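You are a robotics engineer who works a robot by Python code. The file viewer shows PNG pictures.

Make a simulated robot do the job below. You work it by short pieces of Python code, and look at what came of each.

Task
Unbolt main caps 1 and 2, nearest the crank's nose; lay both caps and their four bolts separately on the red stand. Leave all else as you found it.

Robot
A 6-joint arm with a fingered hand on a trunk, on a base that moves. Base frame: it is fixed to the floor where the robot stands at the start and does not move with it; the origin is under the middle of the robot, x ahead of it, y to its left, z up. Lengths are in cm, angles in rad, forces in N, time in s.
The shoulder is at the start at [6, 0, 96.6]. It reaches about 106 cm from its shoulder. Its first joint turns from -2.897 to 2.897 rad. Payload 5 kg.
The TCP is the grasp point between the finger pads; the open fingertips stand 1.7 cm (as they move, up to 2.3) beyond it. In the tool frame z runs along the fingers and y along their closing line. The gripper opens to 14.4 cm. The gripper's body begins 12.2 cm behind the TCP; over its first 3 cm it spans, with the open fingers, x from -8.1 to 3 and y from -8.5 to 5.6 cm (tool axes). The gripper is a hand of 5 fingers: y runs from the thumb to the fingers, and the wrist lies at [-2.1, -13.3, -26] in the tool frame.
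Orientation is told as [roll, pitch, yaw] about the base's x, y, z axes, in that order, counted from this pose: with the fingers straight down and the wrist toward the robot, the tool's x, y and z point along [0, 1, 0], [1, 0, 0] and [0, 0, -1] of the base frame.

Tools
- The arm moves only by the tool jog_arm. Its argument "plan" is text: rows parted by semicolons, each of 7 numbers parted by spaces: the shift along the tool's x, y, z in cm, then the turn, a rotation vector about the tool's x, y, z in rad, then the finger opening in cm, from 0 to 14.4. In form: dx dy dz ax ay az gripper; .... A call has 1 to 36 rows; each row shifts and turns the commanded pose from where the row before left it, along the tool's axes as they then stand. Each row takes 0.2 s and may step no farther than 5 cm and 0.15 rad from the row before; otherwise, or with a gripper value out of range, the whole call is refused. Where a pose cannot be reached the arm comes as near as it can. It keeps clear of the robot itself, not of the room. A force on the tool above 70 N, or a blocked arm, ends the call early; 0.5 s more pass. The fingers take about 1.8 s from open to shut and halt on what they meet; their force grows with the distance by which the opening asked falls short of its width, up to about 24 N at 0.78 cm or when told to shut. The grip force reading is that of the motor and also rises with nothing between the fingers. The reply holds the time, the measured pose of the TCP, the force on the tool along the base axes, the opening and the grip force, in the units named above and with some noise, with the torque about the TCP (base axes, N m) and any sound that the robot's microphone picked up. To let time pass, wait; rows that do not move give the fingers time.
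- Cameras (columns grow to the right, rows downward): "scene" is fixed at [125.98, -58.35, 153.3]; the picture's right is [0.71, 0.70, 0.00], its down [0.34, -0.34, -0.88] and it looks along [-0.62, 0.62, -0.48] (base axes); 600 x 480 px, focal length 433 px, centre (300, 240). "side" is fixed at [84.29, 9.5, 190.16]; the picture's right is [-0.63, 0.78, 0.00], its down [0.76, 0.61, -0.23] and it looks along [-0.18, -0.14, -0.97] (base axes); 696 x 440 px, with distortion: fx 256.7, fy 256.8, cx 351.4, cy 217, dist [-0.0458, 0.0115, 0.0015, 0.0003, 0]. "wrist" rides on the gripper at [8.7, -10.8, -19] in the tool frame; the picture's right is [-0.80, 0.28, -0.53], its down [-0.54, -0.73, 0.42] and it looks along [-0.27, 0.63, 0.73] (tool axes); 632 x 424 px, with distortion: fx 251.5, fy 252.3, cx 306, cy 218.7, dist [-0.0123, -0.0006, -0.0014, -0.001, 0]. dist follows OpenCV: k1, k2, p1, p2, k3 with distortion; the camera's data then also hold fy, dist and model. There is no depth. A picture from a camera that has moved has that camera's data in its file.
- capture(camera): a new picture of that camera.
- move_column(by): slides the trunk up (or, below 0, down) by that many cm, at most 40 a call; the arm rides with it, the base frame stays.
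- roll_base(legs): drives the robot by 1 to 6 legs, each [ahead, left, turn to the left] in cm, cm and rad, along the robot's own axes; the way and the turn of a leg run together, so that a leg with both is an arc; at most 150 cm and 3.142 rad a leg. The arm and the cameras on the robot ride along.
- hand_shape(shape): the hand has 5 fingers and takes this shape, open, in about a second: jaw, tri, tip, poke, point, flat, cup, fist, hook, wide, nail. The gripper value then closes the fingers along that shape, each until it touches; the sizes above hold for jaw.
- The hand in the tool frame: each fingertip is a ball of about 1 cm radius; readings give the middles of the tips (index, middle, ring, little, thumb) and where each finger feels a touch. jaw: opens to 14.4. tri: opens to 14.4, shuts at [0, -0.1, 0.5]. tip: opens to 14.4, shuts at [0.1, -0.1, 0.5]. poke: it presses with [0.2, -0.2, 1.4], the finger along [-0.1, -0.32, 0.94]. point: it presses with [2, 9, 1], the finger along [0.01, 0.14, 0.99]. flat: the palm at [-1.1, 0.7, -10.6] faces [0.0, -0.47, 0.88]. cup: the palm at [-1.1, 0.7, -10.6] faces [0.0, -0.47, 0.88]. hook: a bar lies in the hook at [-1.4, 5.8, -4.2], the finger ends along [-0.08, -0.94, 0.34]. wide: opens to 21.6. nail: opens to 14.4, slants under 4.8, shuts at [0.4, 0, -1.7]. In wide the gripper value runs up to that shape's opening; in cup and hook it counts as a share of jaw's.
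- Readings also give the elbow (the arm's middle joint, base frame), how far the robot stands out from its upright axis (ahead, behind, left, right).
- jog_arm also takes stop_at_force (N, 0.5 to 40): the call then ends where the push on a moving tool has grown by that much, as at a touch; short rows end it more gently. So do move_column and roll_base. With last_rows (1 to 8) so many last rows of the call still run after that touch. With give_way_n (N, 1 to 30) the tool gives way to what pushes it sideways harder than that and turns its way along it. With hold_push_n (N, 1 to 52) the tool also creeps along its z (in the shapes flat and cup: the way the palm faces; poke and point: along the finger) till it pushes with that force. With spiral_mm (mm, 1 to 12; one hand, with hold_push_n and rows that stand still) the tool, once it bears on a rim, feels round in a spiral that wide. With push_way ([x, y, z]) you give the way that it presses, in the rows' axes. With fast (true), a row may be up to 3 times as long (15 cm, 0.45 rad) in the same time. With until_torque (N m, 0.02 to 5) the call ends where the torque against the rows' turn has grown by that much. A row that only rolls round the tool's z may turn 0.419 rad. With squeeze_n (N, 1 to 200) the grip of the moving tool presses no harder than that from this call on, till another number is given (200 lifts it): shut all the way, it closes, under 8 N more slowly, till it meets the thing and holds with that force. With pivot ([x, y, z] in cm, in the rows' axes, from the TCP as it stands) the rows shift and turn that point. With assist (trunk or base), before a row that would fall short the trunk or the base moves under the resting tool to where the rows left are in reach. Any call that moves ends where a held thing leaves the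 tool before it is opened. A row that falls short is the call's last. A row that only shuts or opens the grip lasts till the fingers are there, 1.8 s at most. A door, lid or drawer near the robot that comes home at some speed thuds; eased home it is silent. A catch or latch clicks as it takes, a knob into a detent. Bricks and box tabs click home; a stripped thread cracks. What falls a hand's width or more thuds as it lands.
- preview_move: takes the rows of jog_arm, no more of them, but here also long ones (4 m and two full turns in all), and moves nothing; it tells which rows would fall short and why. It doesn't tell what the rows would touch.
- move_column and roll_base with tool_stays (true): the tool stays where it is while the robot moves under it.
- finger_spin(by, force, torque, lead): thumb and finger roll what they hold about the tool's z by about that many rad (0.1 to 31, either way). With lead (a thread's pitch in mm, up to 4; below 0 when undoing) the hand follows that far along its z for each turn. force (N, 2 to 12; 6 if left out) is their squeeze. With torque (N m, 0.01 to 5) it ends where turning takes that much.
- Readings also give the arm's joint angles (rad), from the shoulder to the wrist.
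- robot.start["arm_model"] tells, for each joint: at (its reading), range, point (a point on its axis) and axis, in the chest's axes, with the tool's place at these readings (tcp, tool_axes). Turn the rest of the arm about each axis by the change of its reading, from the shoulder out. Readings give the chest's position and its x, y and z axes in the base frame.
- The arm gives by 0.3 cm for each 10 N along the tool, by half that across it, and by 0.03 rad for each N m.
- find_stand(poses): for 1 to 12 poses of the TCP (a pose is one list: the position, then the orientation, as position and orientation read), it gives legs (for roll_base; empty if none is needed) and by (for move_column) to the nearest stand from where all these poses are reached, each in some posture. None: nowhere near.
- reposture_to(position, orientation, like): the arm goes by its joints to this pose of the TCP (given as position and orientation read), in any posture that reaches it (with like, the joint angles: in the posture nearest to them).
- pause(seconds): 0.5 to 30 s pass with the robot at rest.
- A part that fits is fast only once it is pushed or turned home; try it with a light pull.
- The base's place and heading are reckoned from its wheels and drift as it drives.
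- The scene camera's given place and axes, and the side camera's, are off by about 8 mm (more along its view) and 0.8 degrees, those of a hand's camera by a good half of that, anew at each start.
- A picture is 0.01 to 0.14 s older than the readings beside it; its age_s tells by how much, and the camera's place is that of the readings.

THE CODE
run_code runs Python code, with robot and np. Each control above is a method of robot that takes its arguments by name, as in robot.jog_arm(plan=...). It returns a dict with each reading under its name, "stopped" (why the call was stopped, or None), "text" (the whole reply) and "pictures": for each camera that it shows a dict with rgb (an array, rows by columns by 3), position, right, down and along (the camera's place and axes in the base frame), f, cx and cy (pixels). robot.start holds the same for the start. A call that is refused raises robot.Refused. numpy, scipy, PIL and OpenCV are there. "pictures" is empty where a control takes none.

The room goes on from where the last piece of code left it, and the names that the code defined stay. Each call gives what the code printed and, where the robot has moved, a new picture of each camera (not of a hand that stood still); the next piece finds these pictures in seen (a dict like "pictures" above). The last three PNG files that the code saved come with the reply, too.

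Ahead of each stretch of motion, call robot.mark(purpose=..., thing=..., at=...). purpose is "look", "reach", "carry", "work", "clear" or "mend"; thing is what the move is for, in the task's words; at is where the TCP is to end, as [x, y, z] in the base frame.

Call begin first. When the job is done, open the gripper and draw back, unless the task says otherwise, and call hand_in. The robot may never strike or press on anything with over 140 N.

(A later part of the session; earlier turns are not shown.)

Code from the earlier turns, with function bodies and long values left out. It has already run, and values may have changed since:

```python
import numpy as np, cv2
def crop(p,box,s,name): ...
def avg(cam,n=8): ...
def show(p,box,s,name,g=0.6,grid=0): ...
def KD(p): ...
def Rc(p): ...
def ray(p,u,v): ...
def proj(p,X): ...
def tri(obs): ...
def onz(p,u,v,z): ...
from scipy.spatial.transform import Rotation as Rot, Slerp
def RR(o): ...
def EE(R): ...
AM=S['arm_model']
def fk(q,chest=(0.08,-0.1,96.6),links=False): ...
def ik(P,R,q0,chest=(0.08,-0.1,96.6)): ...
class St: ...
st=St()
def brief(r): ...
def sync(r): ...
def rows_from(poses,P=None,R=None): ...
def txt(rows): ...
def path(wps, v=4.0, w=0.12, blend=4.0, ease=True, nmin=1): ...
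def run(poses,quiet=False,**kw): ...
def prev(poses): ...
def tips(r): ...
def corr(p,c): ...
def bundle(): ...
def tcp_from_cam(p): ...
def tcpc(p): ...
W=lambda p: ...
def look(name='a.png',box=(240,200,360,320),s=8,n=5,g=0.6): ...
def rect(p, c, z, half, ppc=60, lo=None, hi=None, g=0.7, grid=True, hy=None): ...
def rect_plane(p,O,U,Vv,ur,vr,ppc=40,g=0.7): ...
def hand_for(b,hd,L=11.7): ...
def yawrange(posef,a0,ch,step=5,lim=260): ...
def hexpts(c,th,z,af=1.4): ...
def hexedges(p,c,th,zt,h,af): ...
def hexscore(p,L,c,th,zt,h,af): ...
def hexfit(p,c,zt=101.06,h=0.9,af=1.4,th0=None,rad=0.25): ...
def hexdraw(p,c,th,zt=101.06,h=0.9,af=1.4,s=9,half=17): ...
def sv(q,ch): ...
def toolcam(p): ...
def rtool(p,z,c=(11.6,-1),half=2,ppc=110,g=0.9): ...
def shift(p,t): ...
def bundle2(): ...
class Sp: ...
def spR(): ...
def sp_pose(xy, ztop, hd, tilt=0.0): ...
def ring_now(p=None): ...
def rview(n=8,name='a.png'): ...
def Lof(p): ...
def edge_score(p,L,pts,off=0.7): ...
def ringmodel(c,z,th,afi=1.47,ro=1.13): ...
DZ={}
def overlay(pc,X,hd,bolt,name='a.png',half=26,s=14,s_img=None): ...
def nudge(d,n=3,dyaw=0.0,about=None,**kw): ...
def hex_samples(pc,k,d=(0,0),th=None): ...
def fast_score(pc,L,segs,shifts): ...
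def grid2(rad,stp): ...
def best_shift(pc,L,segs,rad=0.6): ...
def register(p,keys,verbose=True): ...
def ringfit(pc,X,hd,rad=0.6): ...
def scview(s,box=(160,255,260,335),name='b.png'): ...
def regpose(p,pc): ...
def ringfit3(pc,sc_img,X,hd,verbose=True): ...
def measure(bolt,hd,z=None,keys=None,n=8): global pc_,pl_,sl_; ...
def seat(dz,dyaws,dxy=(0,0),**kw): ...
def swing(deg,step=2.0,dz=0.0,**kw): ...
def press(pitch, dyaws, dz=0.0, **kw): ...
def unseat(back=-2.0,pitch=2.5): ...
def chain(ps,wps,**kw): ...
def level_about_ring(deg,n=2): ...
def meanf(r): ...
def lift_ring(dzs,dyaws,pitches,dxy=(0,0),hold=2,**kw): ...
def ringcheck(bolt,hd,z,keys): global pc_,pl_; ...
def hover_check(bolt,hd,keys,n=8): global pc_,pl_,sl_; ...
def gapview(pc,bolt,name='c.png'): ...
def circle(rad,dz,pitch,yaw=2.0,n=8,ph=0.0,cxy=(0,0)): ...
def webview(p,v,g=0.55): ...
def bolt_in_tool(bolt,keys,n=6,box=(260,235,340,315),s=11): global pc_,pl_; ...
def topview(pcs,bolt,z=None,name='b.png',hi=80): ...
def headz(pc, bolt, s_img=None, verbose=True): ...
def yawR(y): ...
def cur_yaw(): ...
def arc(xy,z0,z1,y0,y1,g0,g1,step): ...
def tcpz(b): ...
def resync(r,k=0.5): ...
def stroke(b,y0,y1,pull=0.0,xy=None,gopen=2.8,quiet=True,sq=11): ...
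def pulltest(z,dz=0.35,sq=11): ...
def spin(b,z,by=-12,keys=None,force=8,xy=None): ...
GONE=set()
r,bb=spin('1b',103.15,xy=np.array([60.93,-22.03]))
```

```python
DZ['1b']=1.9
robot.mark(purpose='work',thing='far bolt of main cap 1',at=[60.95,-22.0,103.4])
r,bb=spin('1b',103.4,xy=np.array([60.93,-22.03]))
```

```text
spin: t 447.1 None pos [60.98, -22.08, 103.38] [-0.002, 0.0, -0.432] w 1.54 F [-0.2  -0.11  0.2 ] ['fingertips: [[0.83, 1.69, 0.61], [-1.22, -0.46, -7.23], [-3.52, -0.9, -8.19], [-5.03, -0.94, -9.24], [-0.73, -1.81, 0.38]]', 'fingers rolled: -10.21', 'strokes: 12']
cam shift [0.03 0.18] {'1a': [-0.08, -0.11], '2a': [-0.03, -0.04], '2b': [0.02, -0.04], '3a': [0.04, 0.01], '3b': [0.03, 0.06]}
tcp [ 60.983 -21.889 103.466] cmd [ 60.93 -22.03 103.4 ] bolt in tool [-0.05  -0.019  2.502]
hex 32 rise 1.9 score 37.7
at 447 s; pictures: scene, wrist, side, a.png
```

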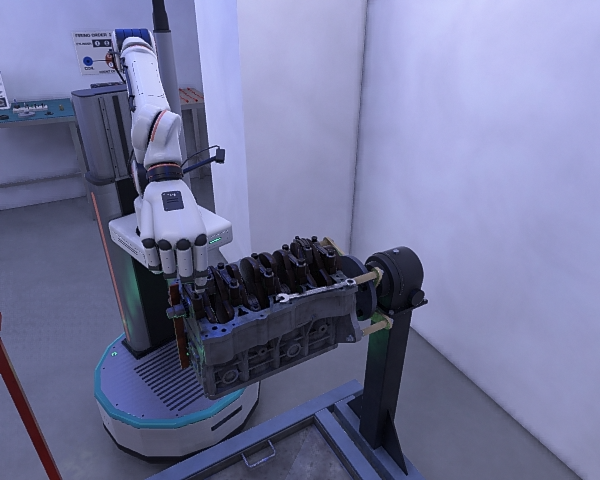

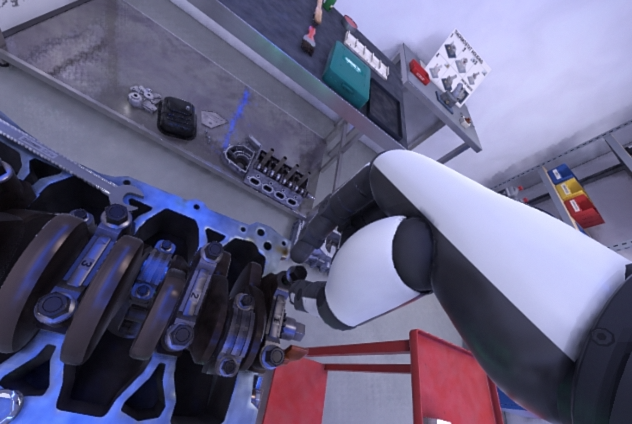

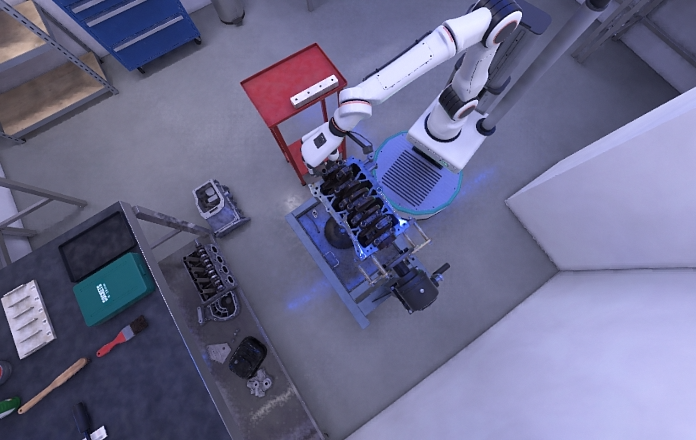

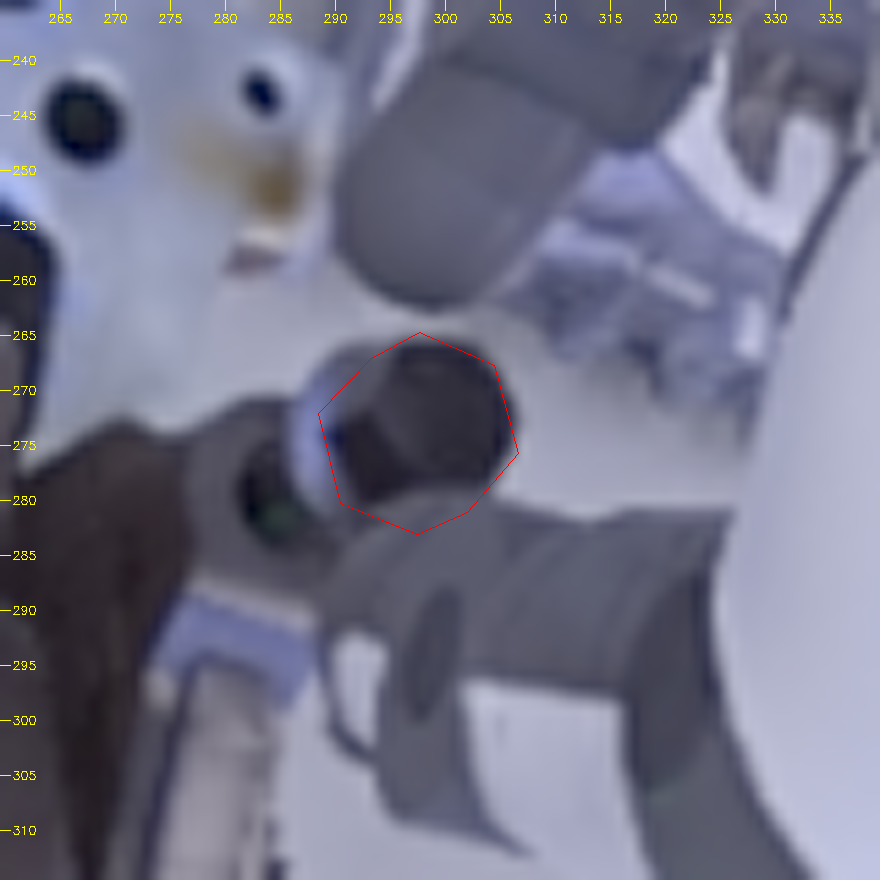

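```python
DZ['1b']=1.8
robot.mark(purpose='carry',thing='far bolt of main cap 1',at=[60.95,-22.0,110.5])
r=pulltest(103.0,dz=0.5)
f=meanf(r)
if f[2]>-2.5:
    a=st.P.copy()
    r=run([(a+[0,0,z],st.R,0.0) for z in np.arange(0.5,3.01,0.5)]+[(a+[0,0,3.0],st.R,0.0)]*2,stop_at_force=5)
p=avg('wrist',3); show(p,(230,215,370,335),7,'a.png',grid=10)
```

```text
pull: F [-0.36 -0.06 -0.6 ] w 1.3 pos [60.97, -22.04, 103.64] None ['touch: [[0.06, 0.76, 0.48], -, -, -, [0.18, -0.79, 0.42]]']
stopped: None | clock: 450.9 | position: [61.1, -22.05, 106.59] | orientation: [-0.002, 0.0, -0.432] | contact_force: [0.4, 1.4, 0.2] | wrist_torque: [0.03, -0.01, -0.01] | grip_width: 1.3 | finger_force: 10.9
    mean force: [0.13, 0.6, -0.22]
    fingertips: [[0.17, 1.37, 0.59], [-1.19, -0.41, -8.27], [-3.5, -0.64, -9.2], [-5.19, -0.84, -10.07], [0.01, -1.55, 0.38]]
    touch: [[-0.07, 0.82, 0.51], -, -, -, [0.15, -0.85, 0.37]]
    joints allow a turn about the tool's z of: [2.094, -1.92]
at 451 s; pictures: scene, wrist, side, a.png
```

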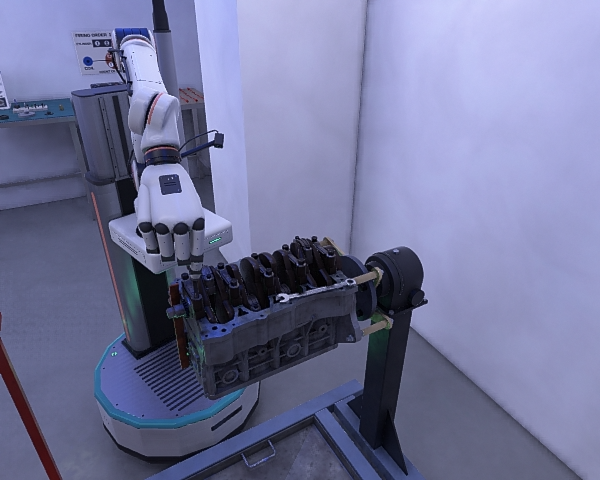

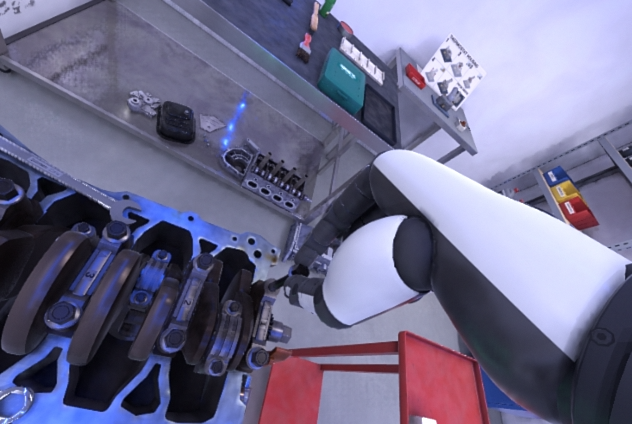

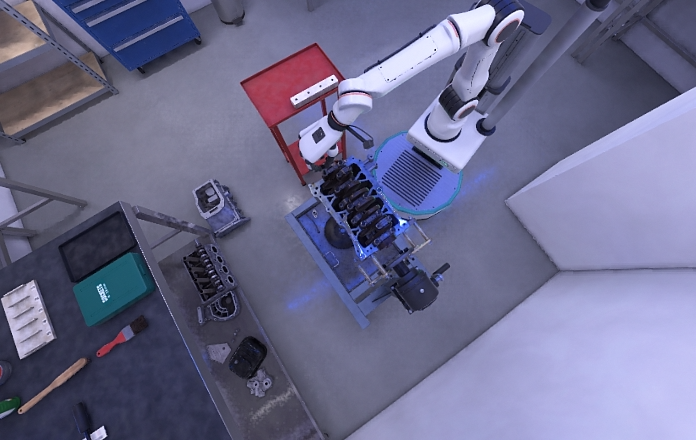

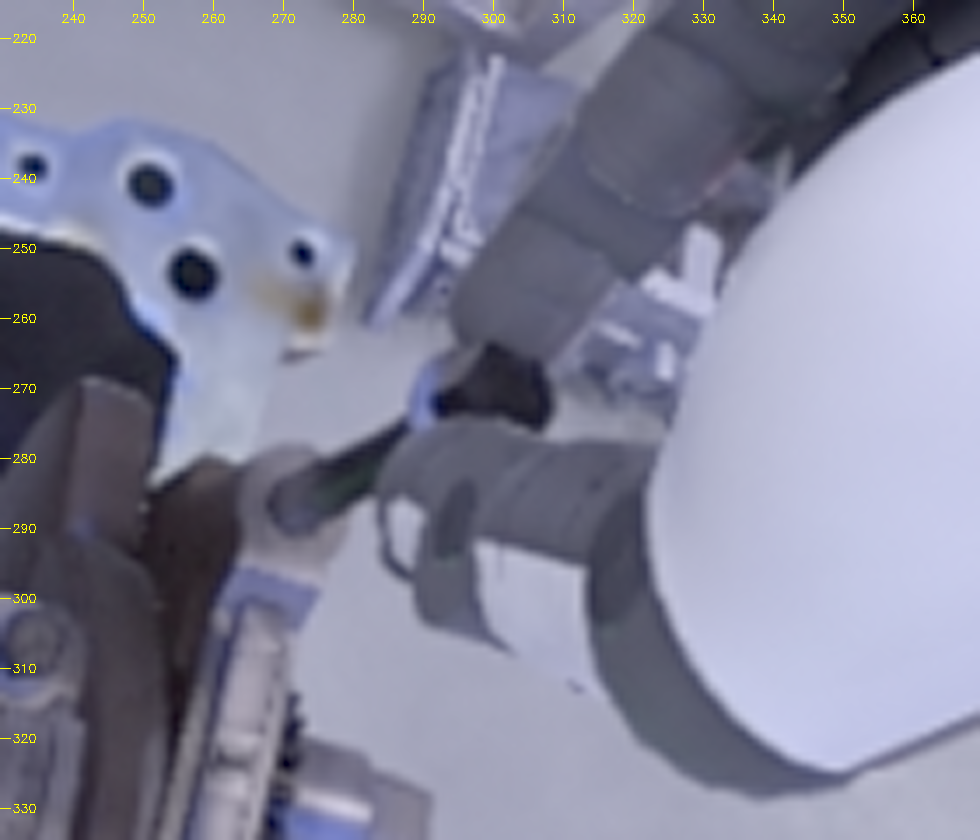

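```python
a=st.P.copy()
robot.mark(purpose='carry',thing='far bolt of main cap 1',at=[60.95,-22.0,112.0])
r=run([(a+[0,0,z],st.R,0.0) for z in [0.5,1.2,2.0,2.8,3.6,4.4,5.1,5.5]]+[(a+[0,0,5.5],st.R,0.0)]*2)
p=avg('wrist',4); show(p,(230,215,370,335),7,'a.png',grid=10)
s=avg('scene',6); show(s,(160,225,240,305),11,'b.png',grid=10)
```

```text
stopped: None | clock: 453.0 | position: [61.05, -22.03, 111.95] | orientation: [-0.002, -0.001, -0.432] | contact_force: [0.0, 0.4, -0.7] | wrist_torque: [0.0, 0.0, 0.03] | grip_width: 1.3 | finger_force: 10.8
    mean force: [-0.18, -0.26, -0.5]
    fingertips: [[0.17, 1.37, 0.59], [-1.19, -0.41, -8.27], [-3.5, -0.64, -9.2], [-5.19, -0.84, -10.07], [0.01, -1.55, 0.38]]
    touch: [[-0.08, 0.73, 0.48], -, -, -, [0.17, -0.81, 0.37]]
    joints allow a turn about the tool's z of: [1.92, -1.92]
at 453 s; pictures: scene, wrist, side, a.png, b.png
```

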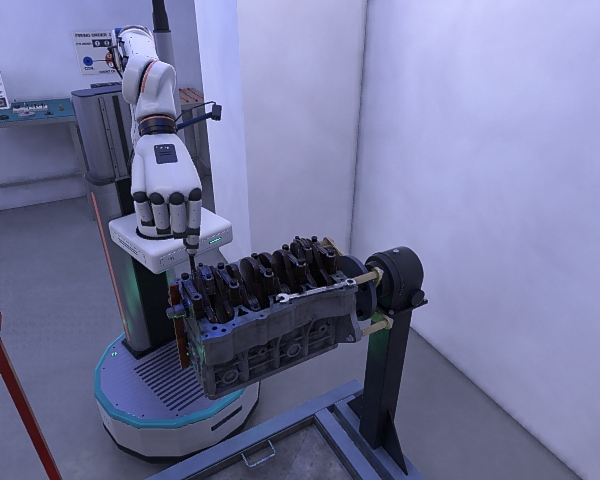

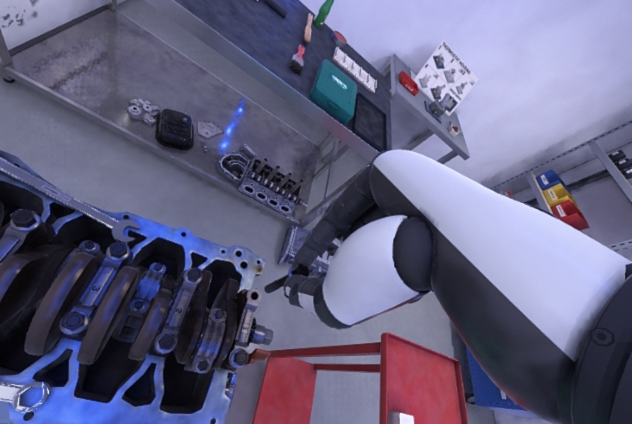

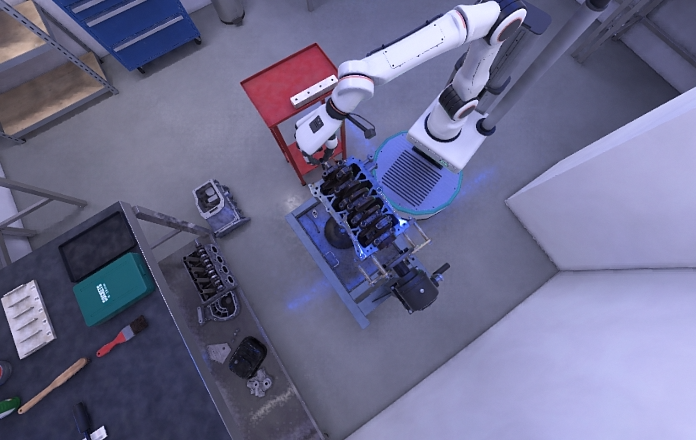

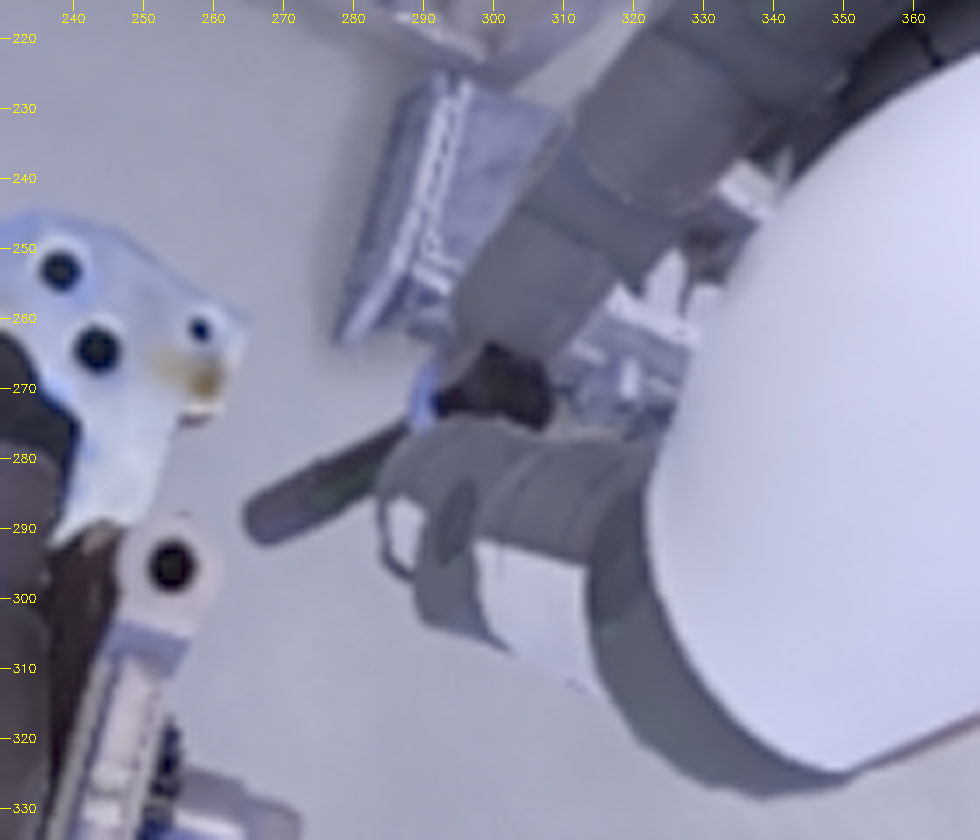

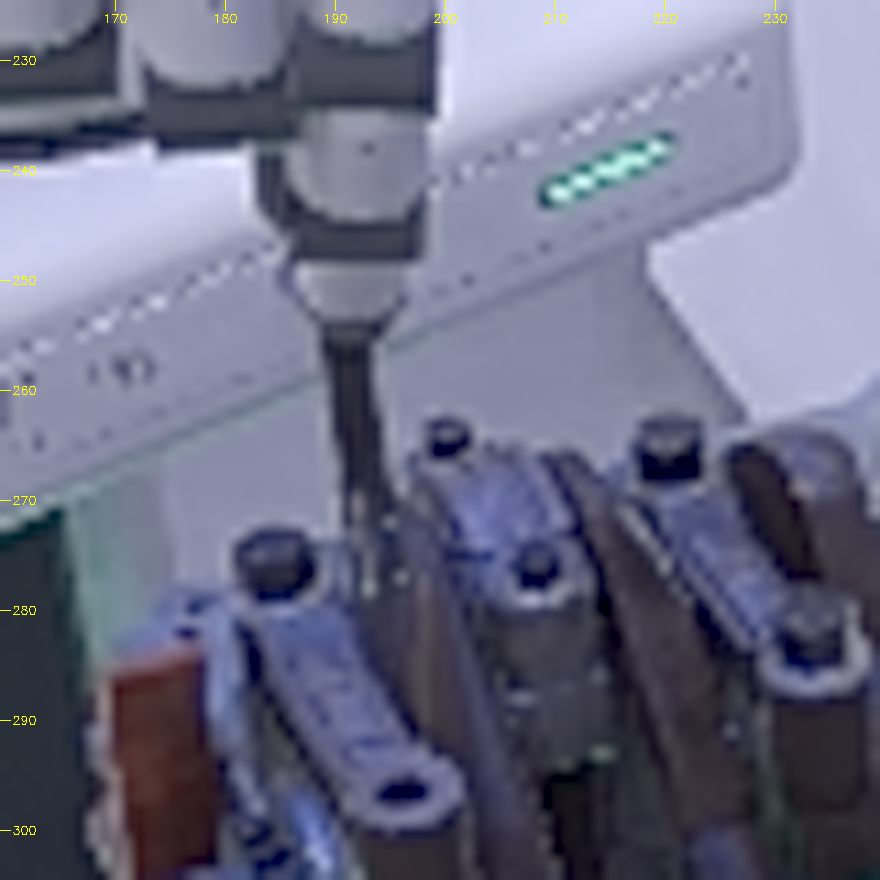

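```python
GONE.add('1b')
pw=W(p)
zs=np.arange(0,10,0.5)
print(np.c_[zs,proj(pw,[np.array(r['position'])+st.R@[0,0,z] for z in zs])])
sd=avg('side',8); show(sd,(230,35,360,165),7,'a.png',grid=10)
show(p,(240,320,480,424),5,'b.png',grid=10)
```

```text
[[  0.    302.766 270.545]
 [  0.5   300.013 271.912]
 [  1.    297.34  273.239]
 [  1.5   294.747 274.527]
 [  2.    292.228 275.778]
 [  2.5   289.78  276.992]
 [  3.    287.402 278.172]
 [  3.5   285.089 279.319]
 [  4.    282.84  280.435]
 [  4.5   280.651 281.52 ]
 [  5.    278.52  282.577]
 [  5.5   276.446 283.605]
 [  6.    274.425 284.606]
 [  6.5   272.456 285.582]
 [  7.    270.537 286.533]
 [  7.5   268.666 287.46 ]
 [  8.    266.841 288.364]
 [  8.5   265.06  289.245]
 [  9.    263.322 290.106]
 [  9.5   261.626 290.945]]
at 453 s; pictures: a.png, b.png
```

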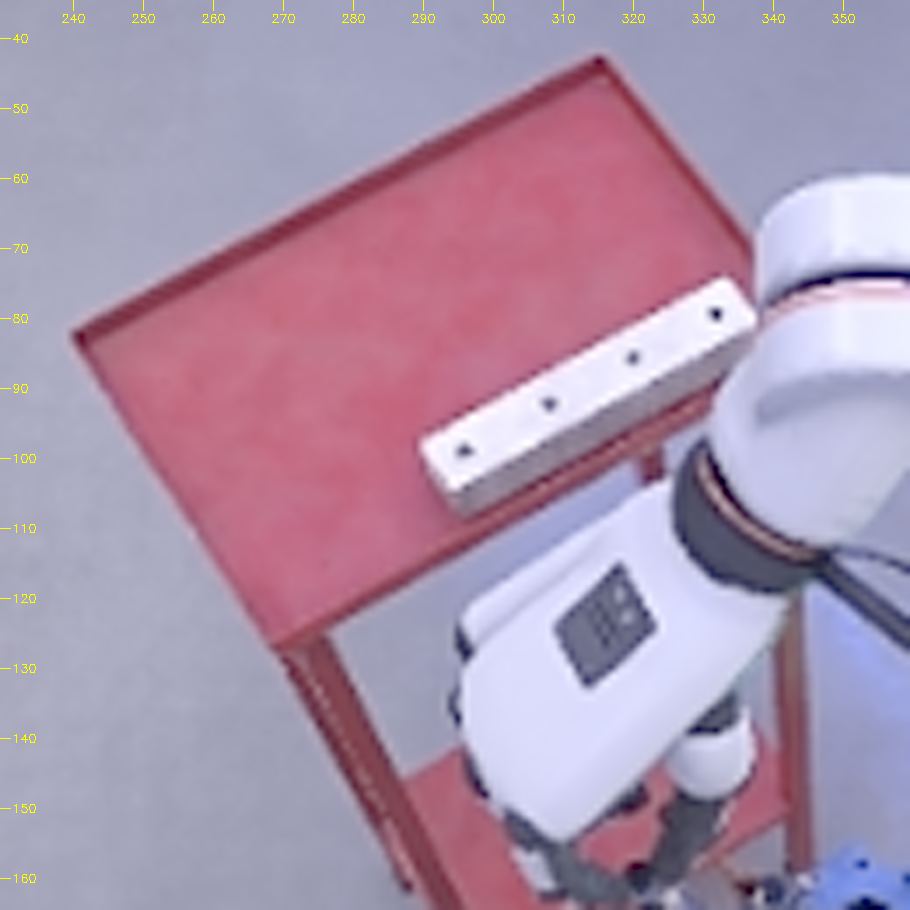

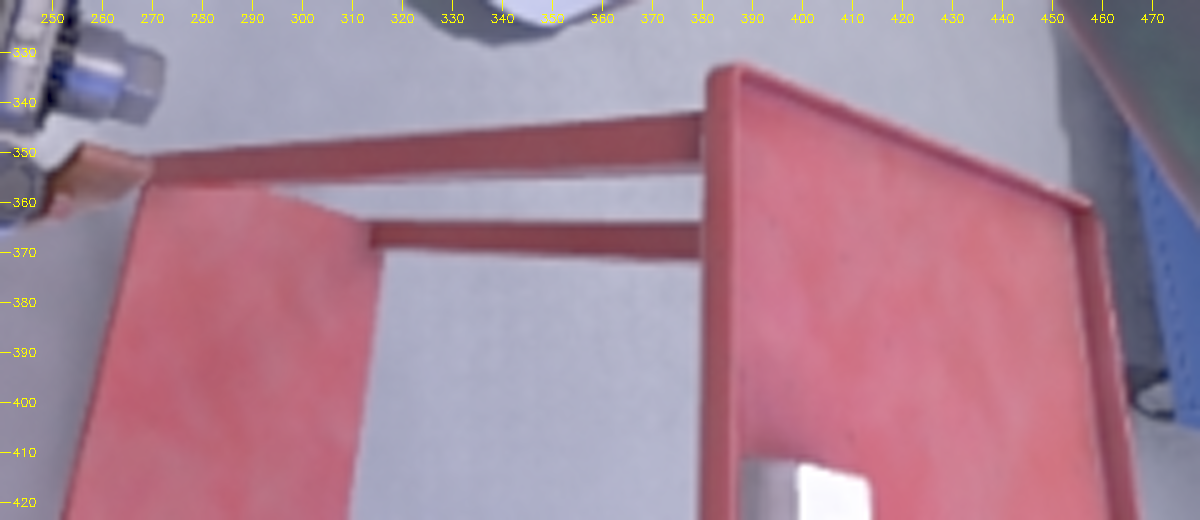

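```python
TA=np.array([55.9,-62.5]); TL=np.array([-0.956,0.297]); TS=np.array([-0.297,-0.956])
def tray(l,s,z): return np.r_[TA+l*TL+s*TS,z]
def tiltR(th,yaw=-0.3): return RR([0,0,yaw])@Rot.from_rotvec([0,-np.radians(th),0]).as_matrix()
q0=np.array(r['joint_angles']) if 'joint_angles' in r else None
print(r.keys())
ch=(0.01,0.03,104.5)
print(np.array(AM['range']))
for l in [6,12,22,28,33,38]:
    for th in [35,45]:
        print(l,th,tray(l,15,86),*ik(tray(l,15,86),tiltR(th),[-0.8,0.3,0,1.8,-0.2,0.6,-0.1],ch))
for l,s in [(10,10),(10,19),(34,13),(34,22)]:
    print(l,s,tray(l,s,88),*ik(tray(l,s,88),tiltR(0),[-0.8,0.3,0,1.8,-0.2,0.6,-0.1],ch))
```

```text
dict_keys(['stopped', 'text', 'clock', 'position', 'orientation', 'contact_force', 'mean force', 'wrist_torque', 'grip_width', 'finger_force', 'shape', 'fingertips', 'touch', 'joint angles', 'elbow', "joints allow a turn about the tool's z of", 'trunk travel left (down, up)', 'robot x, y, heading', 'stands out', 'chest position', 'chest axes', 'pictures'])
[[-2.862  2.862]
 [-1.466  2.059]
 [ 0.     0.   ]
 [ 0.035  2.566]
 [-2.862  2.862]
 [-2.862  2.862]
 [-3.002  3.002]]
6 35 [ 45.709 -75.058  86.   ] [ 1.087  0.828  0.     1.264 -2.59  -0.256  1.779] 0.0
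6 45 [ 45.709 -75.058  86.   ] [ 1.045  0.794  0.     1.396  0.335 -0.024 -1.347] 0.0
12 35 [ 39.973 -73.276  86.   ] [ 1.155  0.716  0.     1.46  -2.163 -0.225  1.29 ] 0.0
12 45 [ 39.973 -73.276  86.   ] [ 1.114  0.689  0.     1.583 -0.433 -0.129 -0.567] 0.0
22 35 [ 30.413 -70.306  86.   ] [ 1.29   0.569  0.     1.71  -1.628 -0.297  0.694] 0.0
22 45 [ 30.413 -70.306  86.   ] [ 1.252  0.546  0.     1.829 -0.632 -0.293 -0.379] 0.0
28 35 [ 24.677 -68.524  86.   ] [ 1.385  0.5    0.     1.824 -1.503 -0.375  0.539] 0.0
28 45 [ 24.677 -68.524  86.   ] [ 1.35   0.478  0.     1.944 -0.733 -0.385 -0.3  ] 0.0
33 35 [ 19.897 -67.039  86.   ] [ 1.472  0.452  0.     1.9   -1.464 -0.447  0.471] 0.0
33 45 [ 19.897 -67.039  86.   ] [ 1.442  0.431  0.     2.021 -0.82  -0.461 -0.241] 0.0
38 35 [ 15.117 -65.554  86.   ] [ 1.566  0.414  0.     1.96  -1.46  -0.524  0.435] 0.0
38 45 [ 15.117 -65.554  86.   ] [ 1.542  0.393  0.     2.083 -0.91  -0.537 -0.186] 0.0
10 10 [ 43.37 -69.09  88.  ] [ 1.229  0.947  0.     0.916  0.325  1.124 -1.519] 0.0
10 19 [ 40.697 -77.694  88.   ] [ 1.297  1.342  0.     0.206  0.151  1.439 -1.5  ] 1.85
34 13 [ 19.535 -64.83   88.   ] [ 1.569  0.668  0.     1.394  0.423  1.183 -1.982] 0.0
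34 22 [ 16.862 -73.434  88.   ] [ 1.606  0.957  0.     0.897  0.276  1.405 -1.936] 0.0
at 453 s; pictures: none, as the robot has not moved
```

```python
def jpath(ps,q0,ch=ch):
    out=[];q=np.array(q0,float)
    for P,R,g in ps:
        q,e=ik(P,R,q,ch); out.append(np.r_[q,e])
    return np.array(out)
q0=r['joint angles']
np.set_printoptions(precision=2,suppress=True,linewidth=150)
for yaw in [-0.3,-0.6,-0.9,-1.2]:
  for l in [6,23]:
    Rt=tiltR(38,yaw); T=tray(l,14,93)
    ps=path([(T+[3,6,8],Rt,0),(T,Rt,0),(T-[0,0,7],Rt,0)])
    J=jpath(ps,q0); print(yaw,l,len(ps),'end',J[-1],'max step',np.abs(np.diff(J,axis=0)).max(0),'min|q6|',np.abs(J[:,5]).min())
```

```text
-0.3 6 19 end [ 1.06  0.8   0.    1.34  0.45  0.15 -1.48  0.  ] max step [0.05 0.07 0.   0.05 0.12 0.06 0.11 0.  ] min|q6| 0.15126806838115384
-0.3 23 20 end [ 1.28  0.53  0.    1.8   1.73  0.27 -2.98  0.  ] max step [0.06 0.08 0.   0.03 0.27 0.06 0.28 0.  ] min|q6| 0.26775263856538367
-0.6 6 19 end [ 0.98  0.84  0.    1.27 -1.05  0.34  0.14  0.  ] max step [0.04 0.06 0.   0.05 0.1  0.06 0.12 0.  ] min|q6| 0.33719953792098306
-0.6 23 20 end [ 1.17  0.53  0.    1.79 -2.28  0.13  1.38  0.  ] max step [0.05 0.07 0.   0.03 0.58 0.07 0.6  0.  ] min|q6| 0.0986027210007705
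-0.9 6 19 end [ 0.91  0.95  0.    1.07 -1.2   0.71  0.29  0.  ] max step [0.04 0.08 0.   0.09 0.07 0.05 0.07 0.  ] min|q6| 0.71102115821649
-0.9 23 20 end [ 1.08  0.59  0.    1.7  -1.61  0.45  0.79  0.  ] max step [0.04 0.07 0.   0.02 0.13 0.06 0.15 0.  ] min|q6| 0.4478970186021095
-1.2 6 19 end [ 0.86  1.16  0.    0.69 -1.24  1.14  0.22  0.  ] max step [0.03 0.13 0.   0.16 0.08 0.07 0.06 0.  ] min|q6| 0.9226510022937126
-1.2 23 20 end [ 1.01  0.69  0.    1.52 -1.45  0.79  0.68  0.  ] max step [0.04 0.07 0.   0.05 0.08 0.06 0.09 0.  ] min|q6| 0.7921442008808236
at 453 s; pictures: none, as the robot has not moved
```

```python
YW=-0.9; TH=38; Rt=tiltR(TH,YW); dd=-RR([0,0,YW])[:,0]; ZS=84.4; LB=7.3
def lay_pose(l,s,phi,zs=None,up=0):
    # TCP when the bolt, its end on the tray, leans phi from the vertical
    zs=ZS if zs is None else zs
    tip=tray(l,s,zs)+dd*LB; ph=np.radians(phi)
    G=tip-dd*LB*np.sin(ph)+np.array([0,0,LB*np.cos(ph)+0.5*np.sin(ph)+up])
    return G-0.5*Rt[:,2]
T=lay_pose(22,13.5,TH,up=2.5); print(T)
robot.mark(purpose='carry',thing='far bolt of main cap 1',at=T.round(1).tolist())
mid=st.P+0.3*(T-st.P); mid[2]=112
Rm_=Slerp([0,1],Rot.from_matrix([st.R,Rt]))(0.3).as_matrix()
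ps=path([(mid,Rm_,0),(T+[0.8,1.6,5],Rt,0),(T,Rt,0)],v=3.5,w=0.1,blend=6)
print(len(ps)); prev(ps)
r=run(ps+[ps[-1]]*2)
p=avg('wrist',4); show(p,(0,0,632,424),2,'a.png',grid=20)
```

```text
[ 28.9  -70.42  93.35]
21
every row is in reach
fingertips at the last pose, as now bent (base frame): [[30.0, -71.9, 93.0], [32.3, -67.7, 100.7], [31.1, -68.3, 102.9], [30.4, -68.7, 104.5], [28.1, -69.6, 93.1]]
stopped: None | clock: 458.1 | position: [29.27, -70.72, 93.48] | orientation: [-0.662, -0.003, -0.891] | contact_force: [0.0, 0.4, 0.0] | wrist_torque: [0.02, -0.03, 0.02] | grip_width: 1.14 | finger_force: 11.1
    mean force: [0.12, -0.54, -0.67]
    fingertips: [[0.22, 1.45, 0.47], [-1.21, -0.35, -8.35], [-3.59, -0.51, -9.34], [-5.19, -0.84, -10.07], [0.01, -1.55, 0.38]]
    touch: [[0.01, 0.74, 0.56], -, -, -, [0.18, -0.7, 0.37]]
    joints allow a turn about the tool's z of: [2.269, 0.0]
at 458 s; pictures: scene, wrist, side, a.png
```

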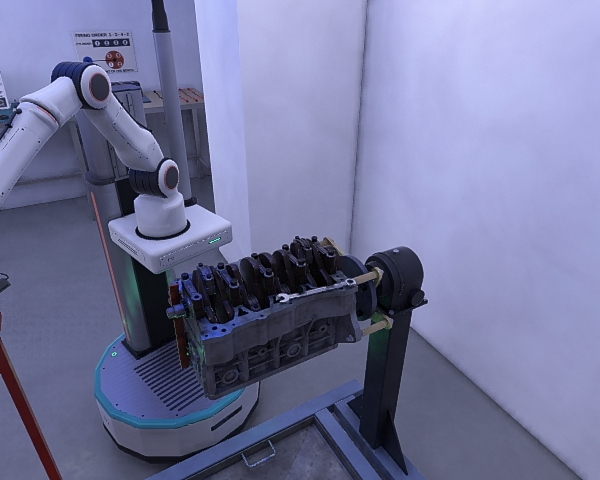

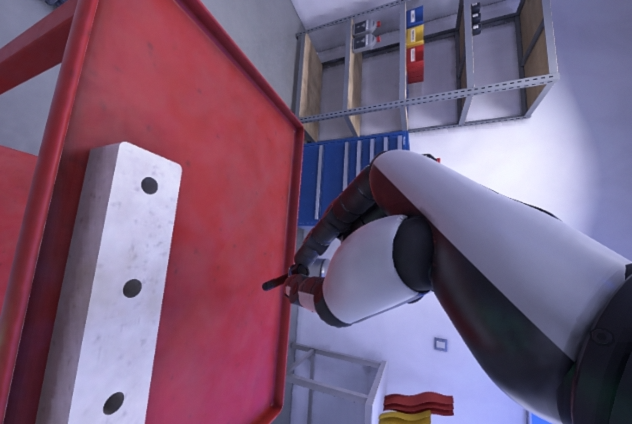

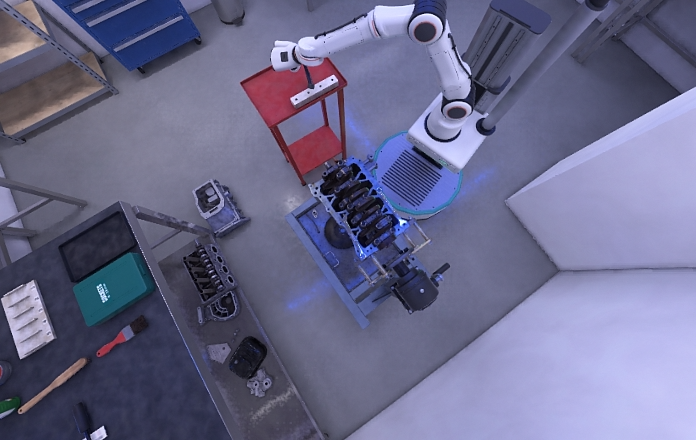

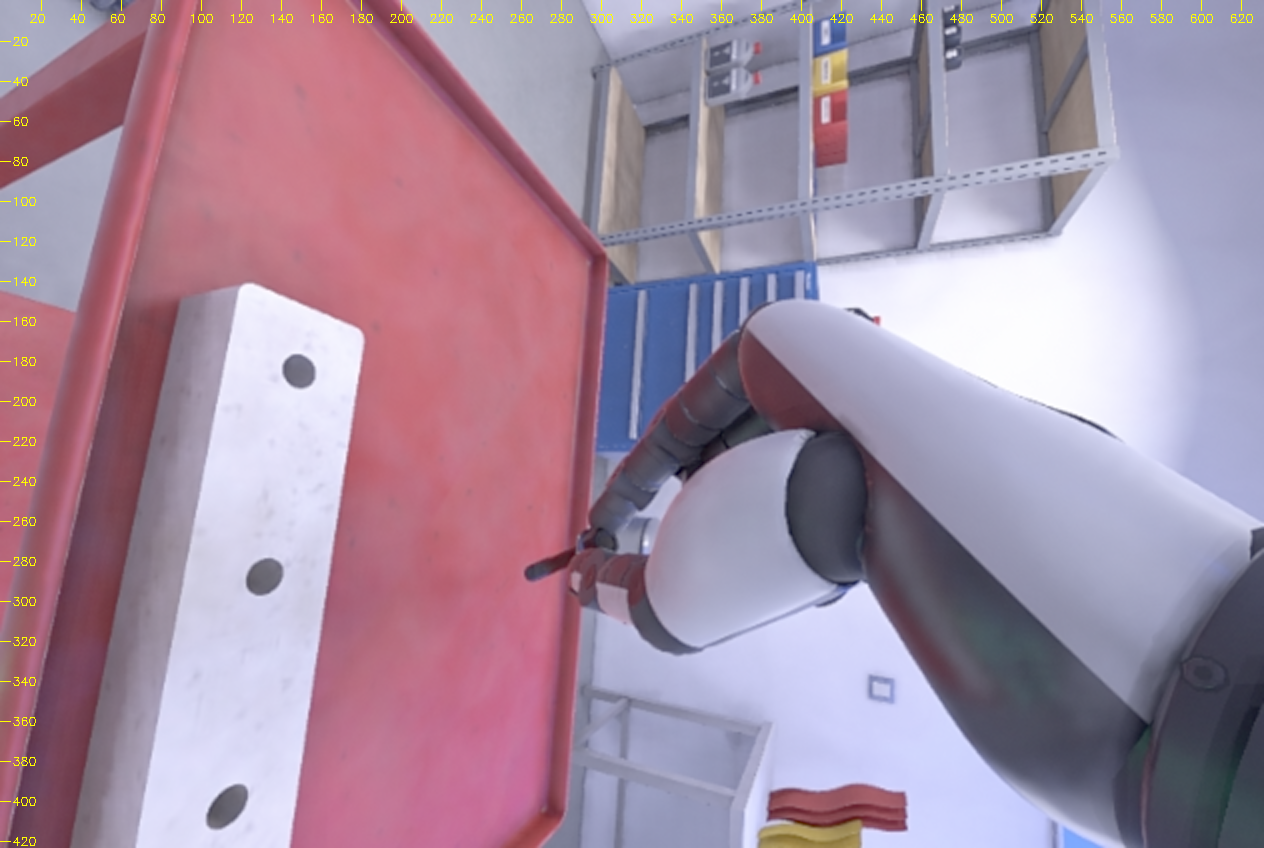

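```python
pw1=W(p)
resync(r,1.0); print(st.P)
a=st.P.copy()
robot.mark(purpose='carry',thing='far bolt of main cap 1',at=(a-[0,0,2.6]).round(1).tolist())
r=run([(a-[0,0,z],st.R,0.0) for z in np.arange(0.3,4.6,0.3)],stop_at_force=1.2,squeeze_n=7)
p=avg('wrist',4); show(p,(220,215,360,335),7,'a.png',grid=10)
print(st.P)
```

```text
[ 29.27 -70.71  93.5 ]
stopped: None | clock: 461.6 | position: [29.12, -70.71, 89.0] | orientation: [-0.666, -0.002, -0.894] | contact_force: [0.2, 0.0, 0.0] | wrist_torque: [0.01, 0.02, 0.02] | grip_width: 1.21 | finger_force: 6.7
    fingertips: [[0.1, 1.5, 0.55], [-1.21, -0.35, -8.35], [-3.59, -0.51, -9.34], [-5.19, -0.84, -10.07], [-0.07, -1.55, 0.37]]
    touch: [[0.08, 0.73, 0.45], -, -, -, [0.11, -0.72, 0.43]]
    joints allow a turn about the tool's z of: [2.269, 0.0]
[ 29.27 -70.71  89.  ]
at 462 s; pictures: scene, wrist, side, a.png
```

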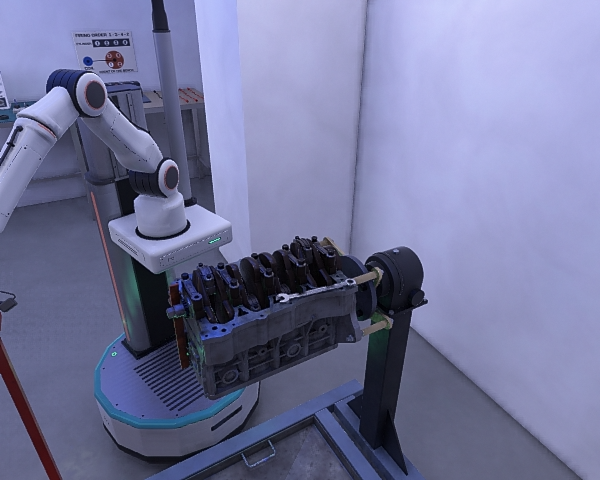

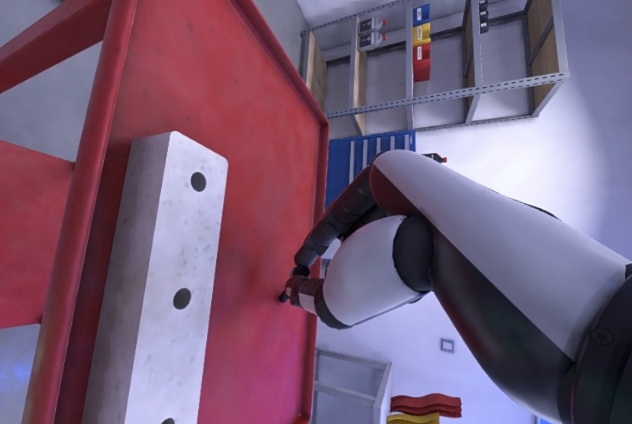

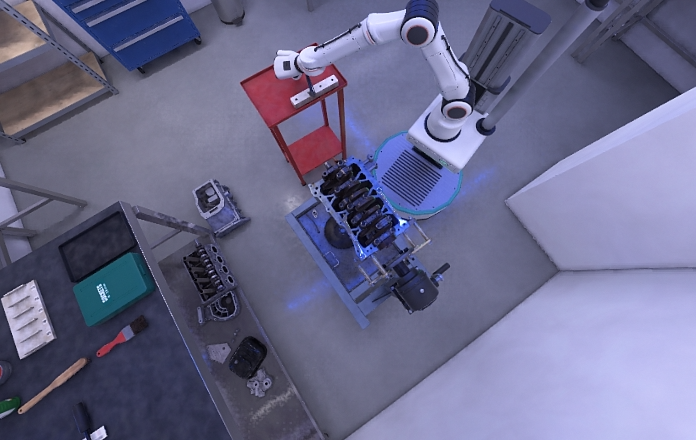

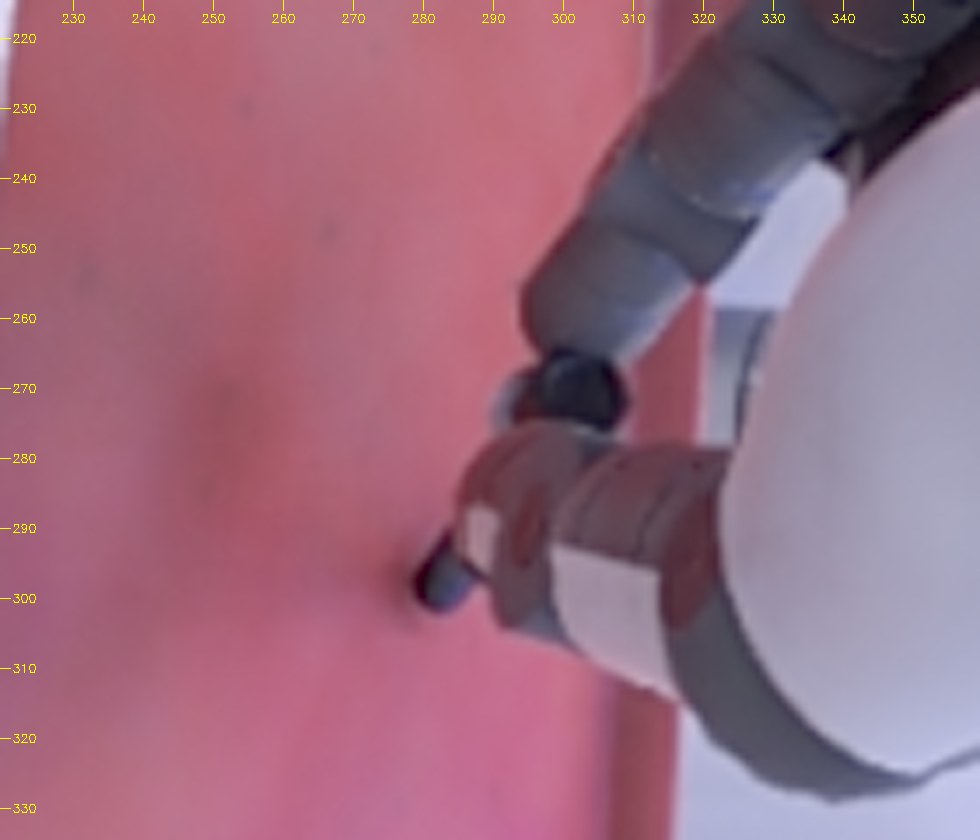

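```python
pw2=W(p); Pq,Rq=tcpc(p); G=Pq+Rq@[0.05,0,0.5]
def tip_on_sphere(pw,u,v,G,Lb=7.2):
    o,d=ray(pw,u,v); b=d@(o-G); t=-b+np.sqrt(b*b-((o-G)@(o-G)-Lb**2)); return o+t*d
X=tip_on_sphere(pw2,282.5,297.7,G); print('tcp',Pq,'tip',X,'in tool',Rq.T@(X-Pq),'lean',np.degrees(np.arccos((G-X)[2]/7.2)))
a=show(pw1,(70,130,190,310),5,'a.png',grid=10); b=show(pw2,(110,120,240,320),5,'b.png',grid=10)
```

```text
tcp [ 29.14 -70.83  89.  ] tip [ 24.18 -74.45  84.42] in tool [-2.01 -0.31  7.39] lean 54.75634722685028
at 462 s; pictures: a.png, b.png
```

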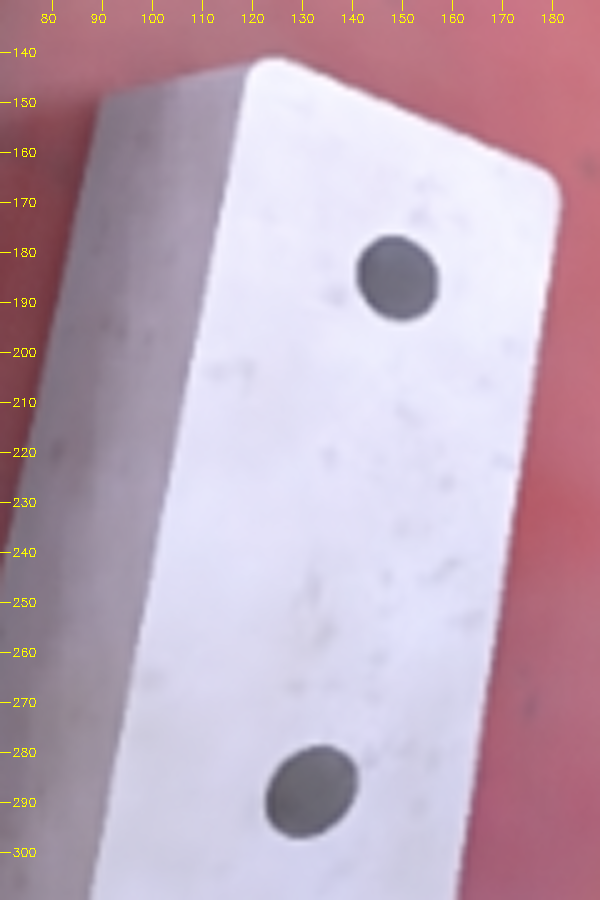

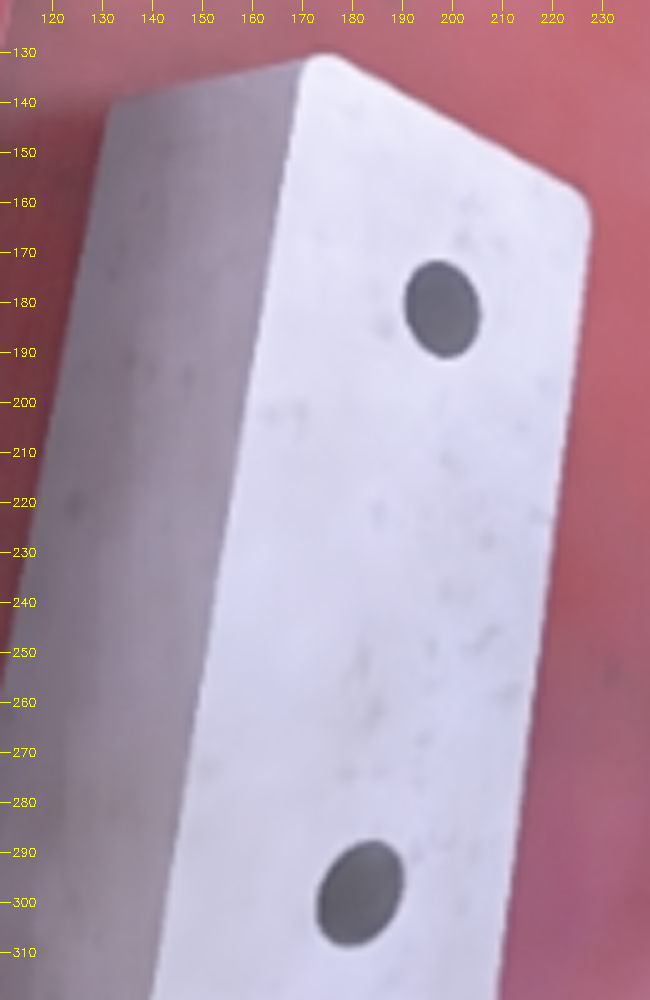

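```python
print('rack foot',tri([(pw1,89.7,149.3),(pw2,131.5,140.5)]),'hole1',tri([(pw1,149,185.2),(pw2,198,181.3)]),'hole2',tri([(pw1,131.8,287.8),(pw2,181.5,298.2)]))
ZS=84.0
a=st.P.copy(); h0=G[2]-84.45; r0=np.sqrt(7.2**2-h0**2)
hs=np.r_[np.arange(h0-0.4,1.2,-0.4),np.arange(1.1,0.3,-0.15)]
ps=[(a-dd*(np.sqrt(7.2**2-h*h)-r0)+[0,0,h-h0],st.R,0.0) for h in hs]
robot.mark(purpose='carry',thing='far bolt of main cap 1',at=ps[-3][0].round(1).tolist())
r=run(ps,stop_at_force=1.5)
p=avg('wrist',4); show(p,(220,215,360,335),7,'a.png',grid=10)
print(st.P)
```

```text
rack foot (array([ 40.04, -59.2 ,  84.57]), [0.05, 0.05]) hole1 (array([ 37.65, -60.67,  87.61]), [0.03, 0.03]) hole2 (array([ 31.6 , -58.72,  87.65]), [0.01, 0.01])
stopped: stopped in row 12: the force on the tool changed by as much as was asked; the commanded pose now lies on the row's line, as far along as the tool got | clock: 464.5 | position: [30.2, -70.01, 85.84] | orientation: [-0.666, -0.002, -0.894] | contact_force: [0.4, -0.1, 0.9] | wrist_torque: [-0.02, 0.0, -0.01] | grip_width: 1.23 | finger_force: 6.7
    fingertips: [[0.1, 1.44, 0.67], [-1.21, -0.35, -8.35], [-3.59, -0.51, -9.34], [-5.19, -0.84, -10.07], [-0.06, -1.6, 0.41]]
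    touch: [[0.21, 0.79, 0.59], -, -, -, [0.05, -0.72, 0.43]]
    joints allow a turn about the tool's z of: [2.269, 0.0]
    stopped in row 12: the force on the tool changed by as much as was asked; the commanded pose now lies on the row's line, as far along as the tool got
[ 30.2  -70.01  85.84]
at 465 s; pictures: scene, wrist, side, a.png
```

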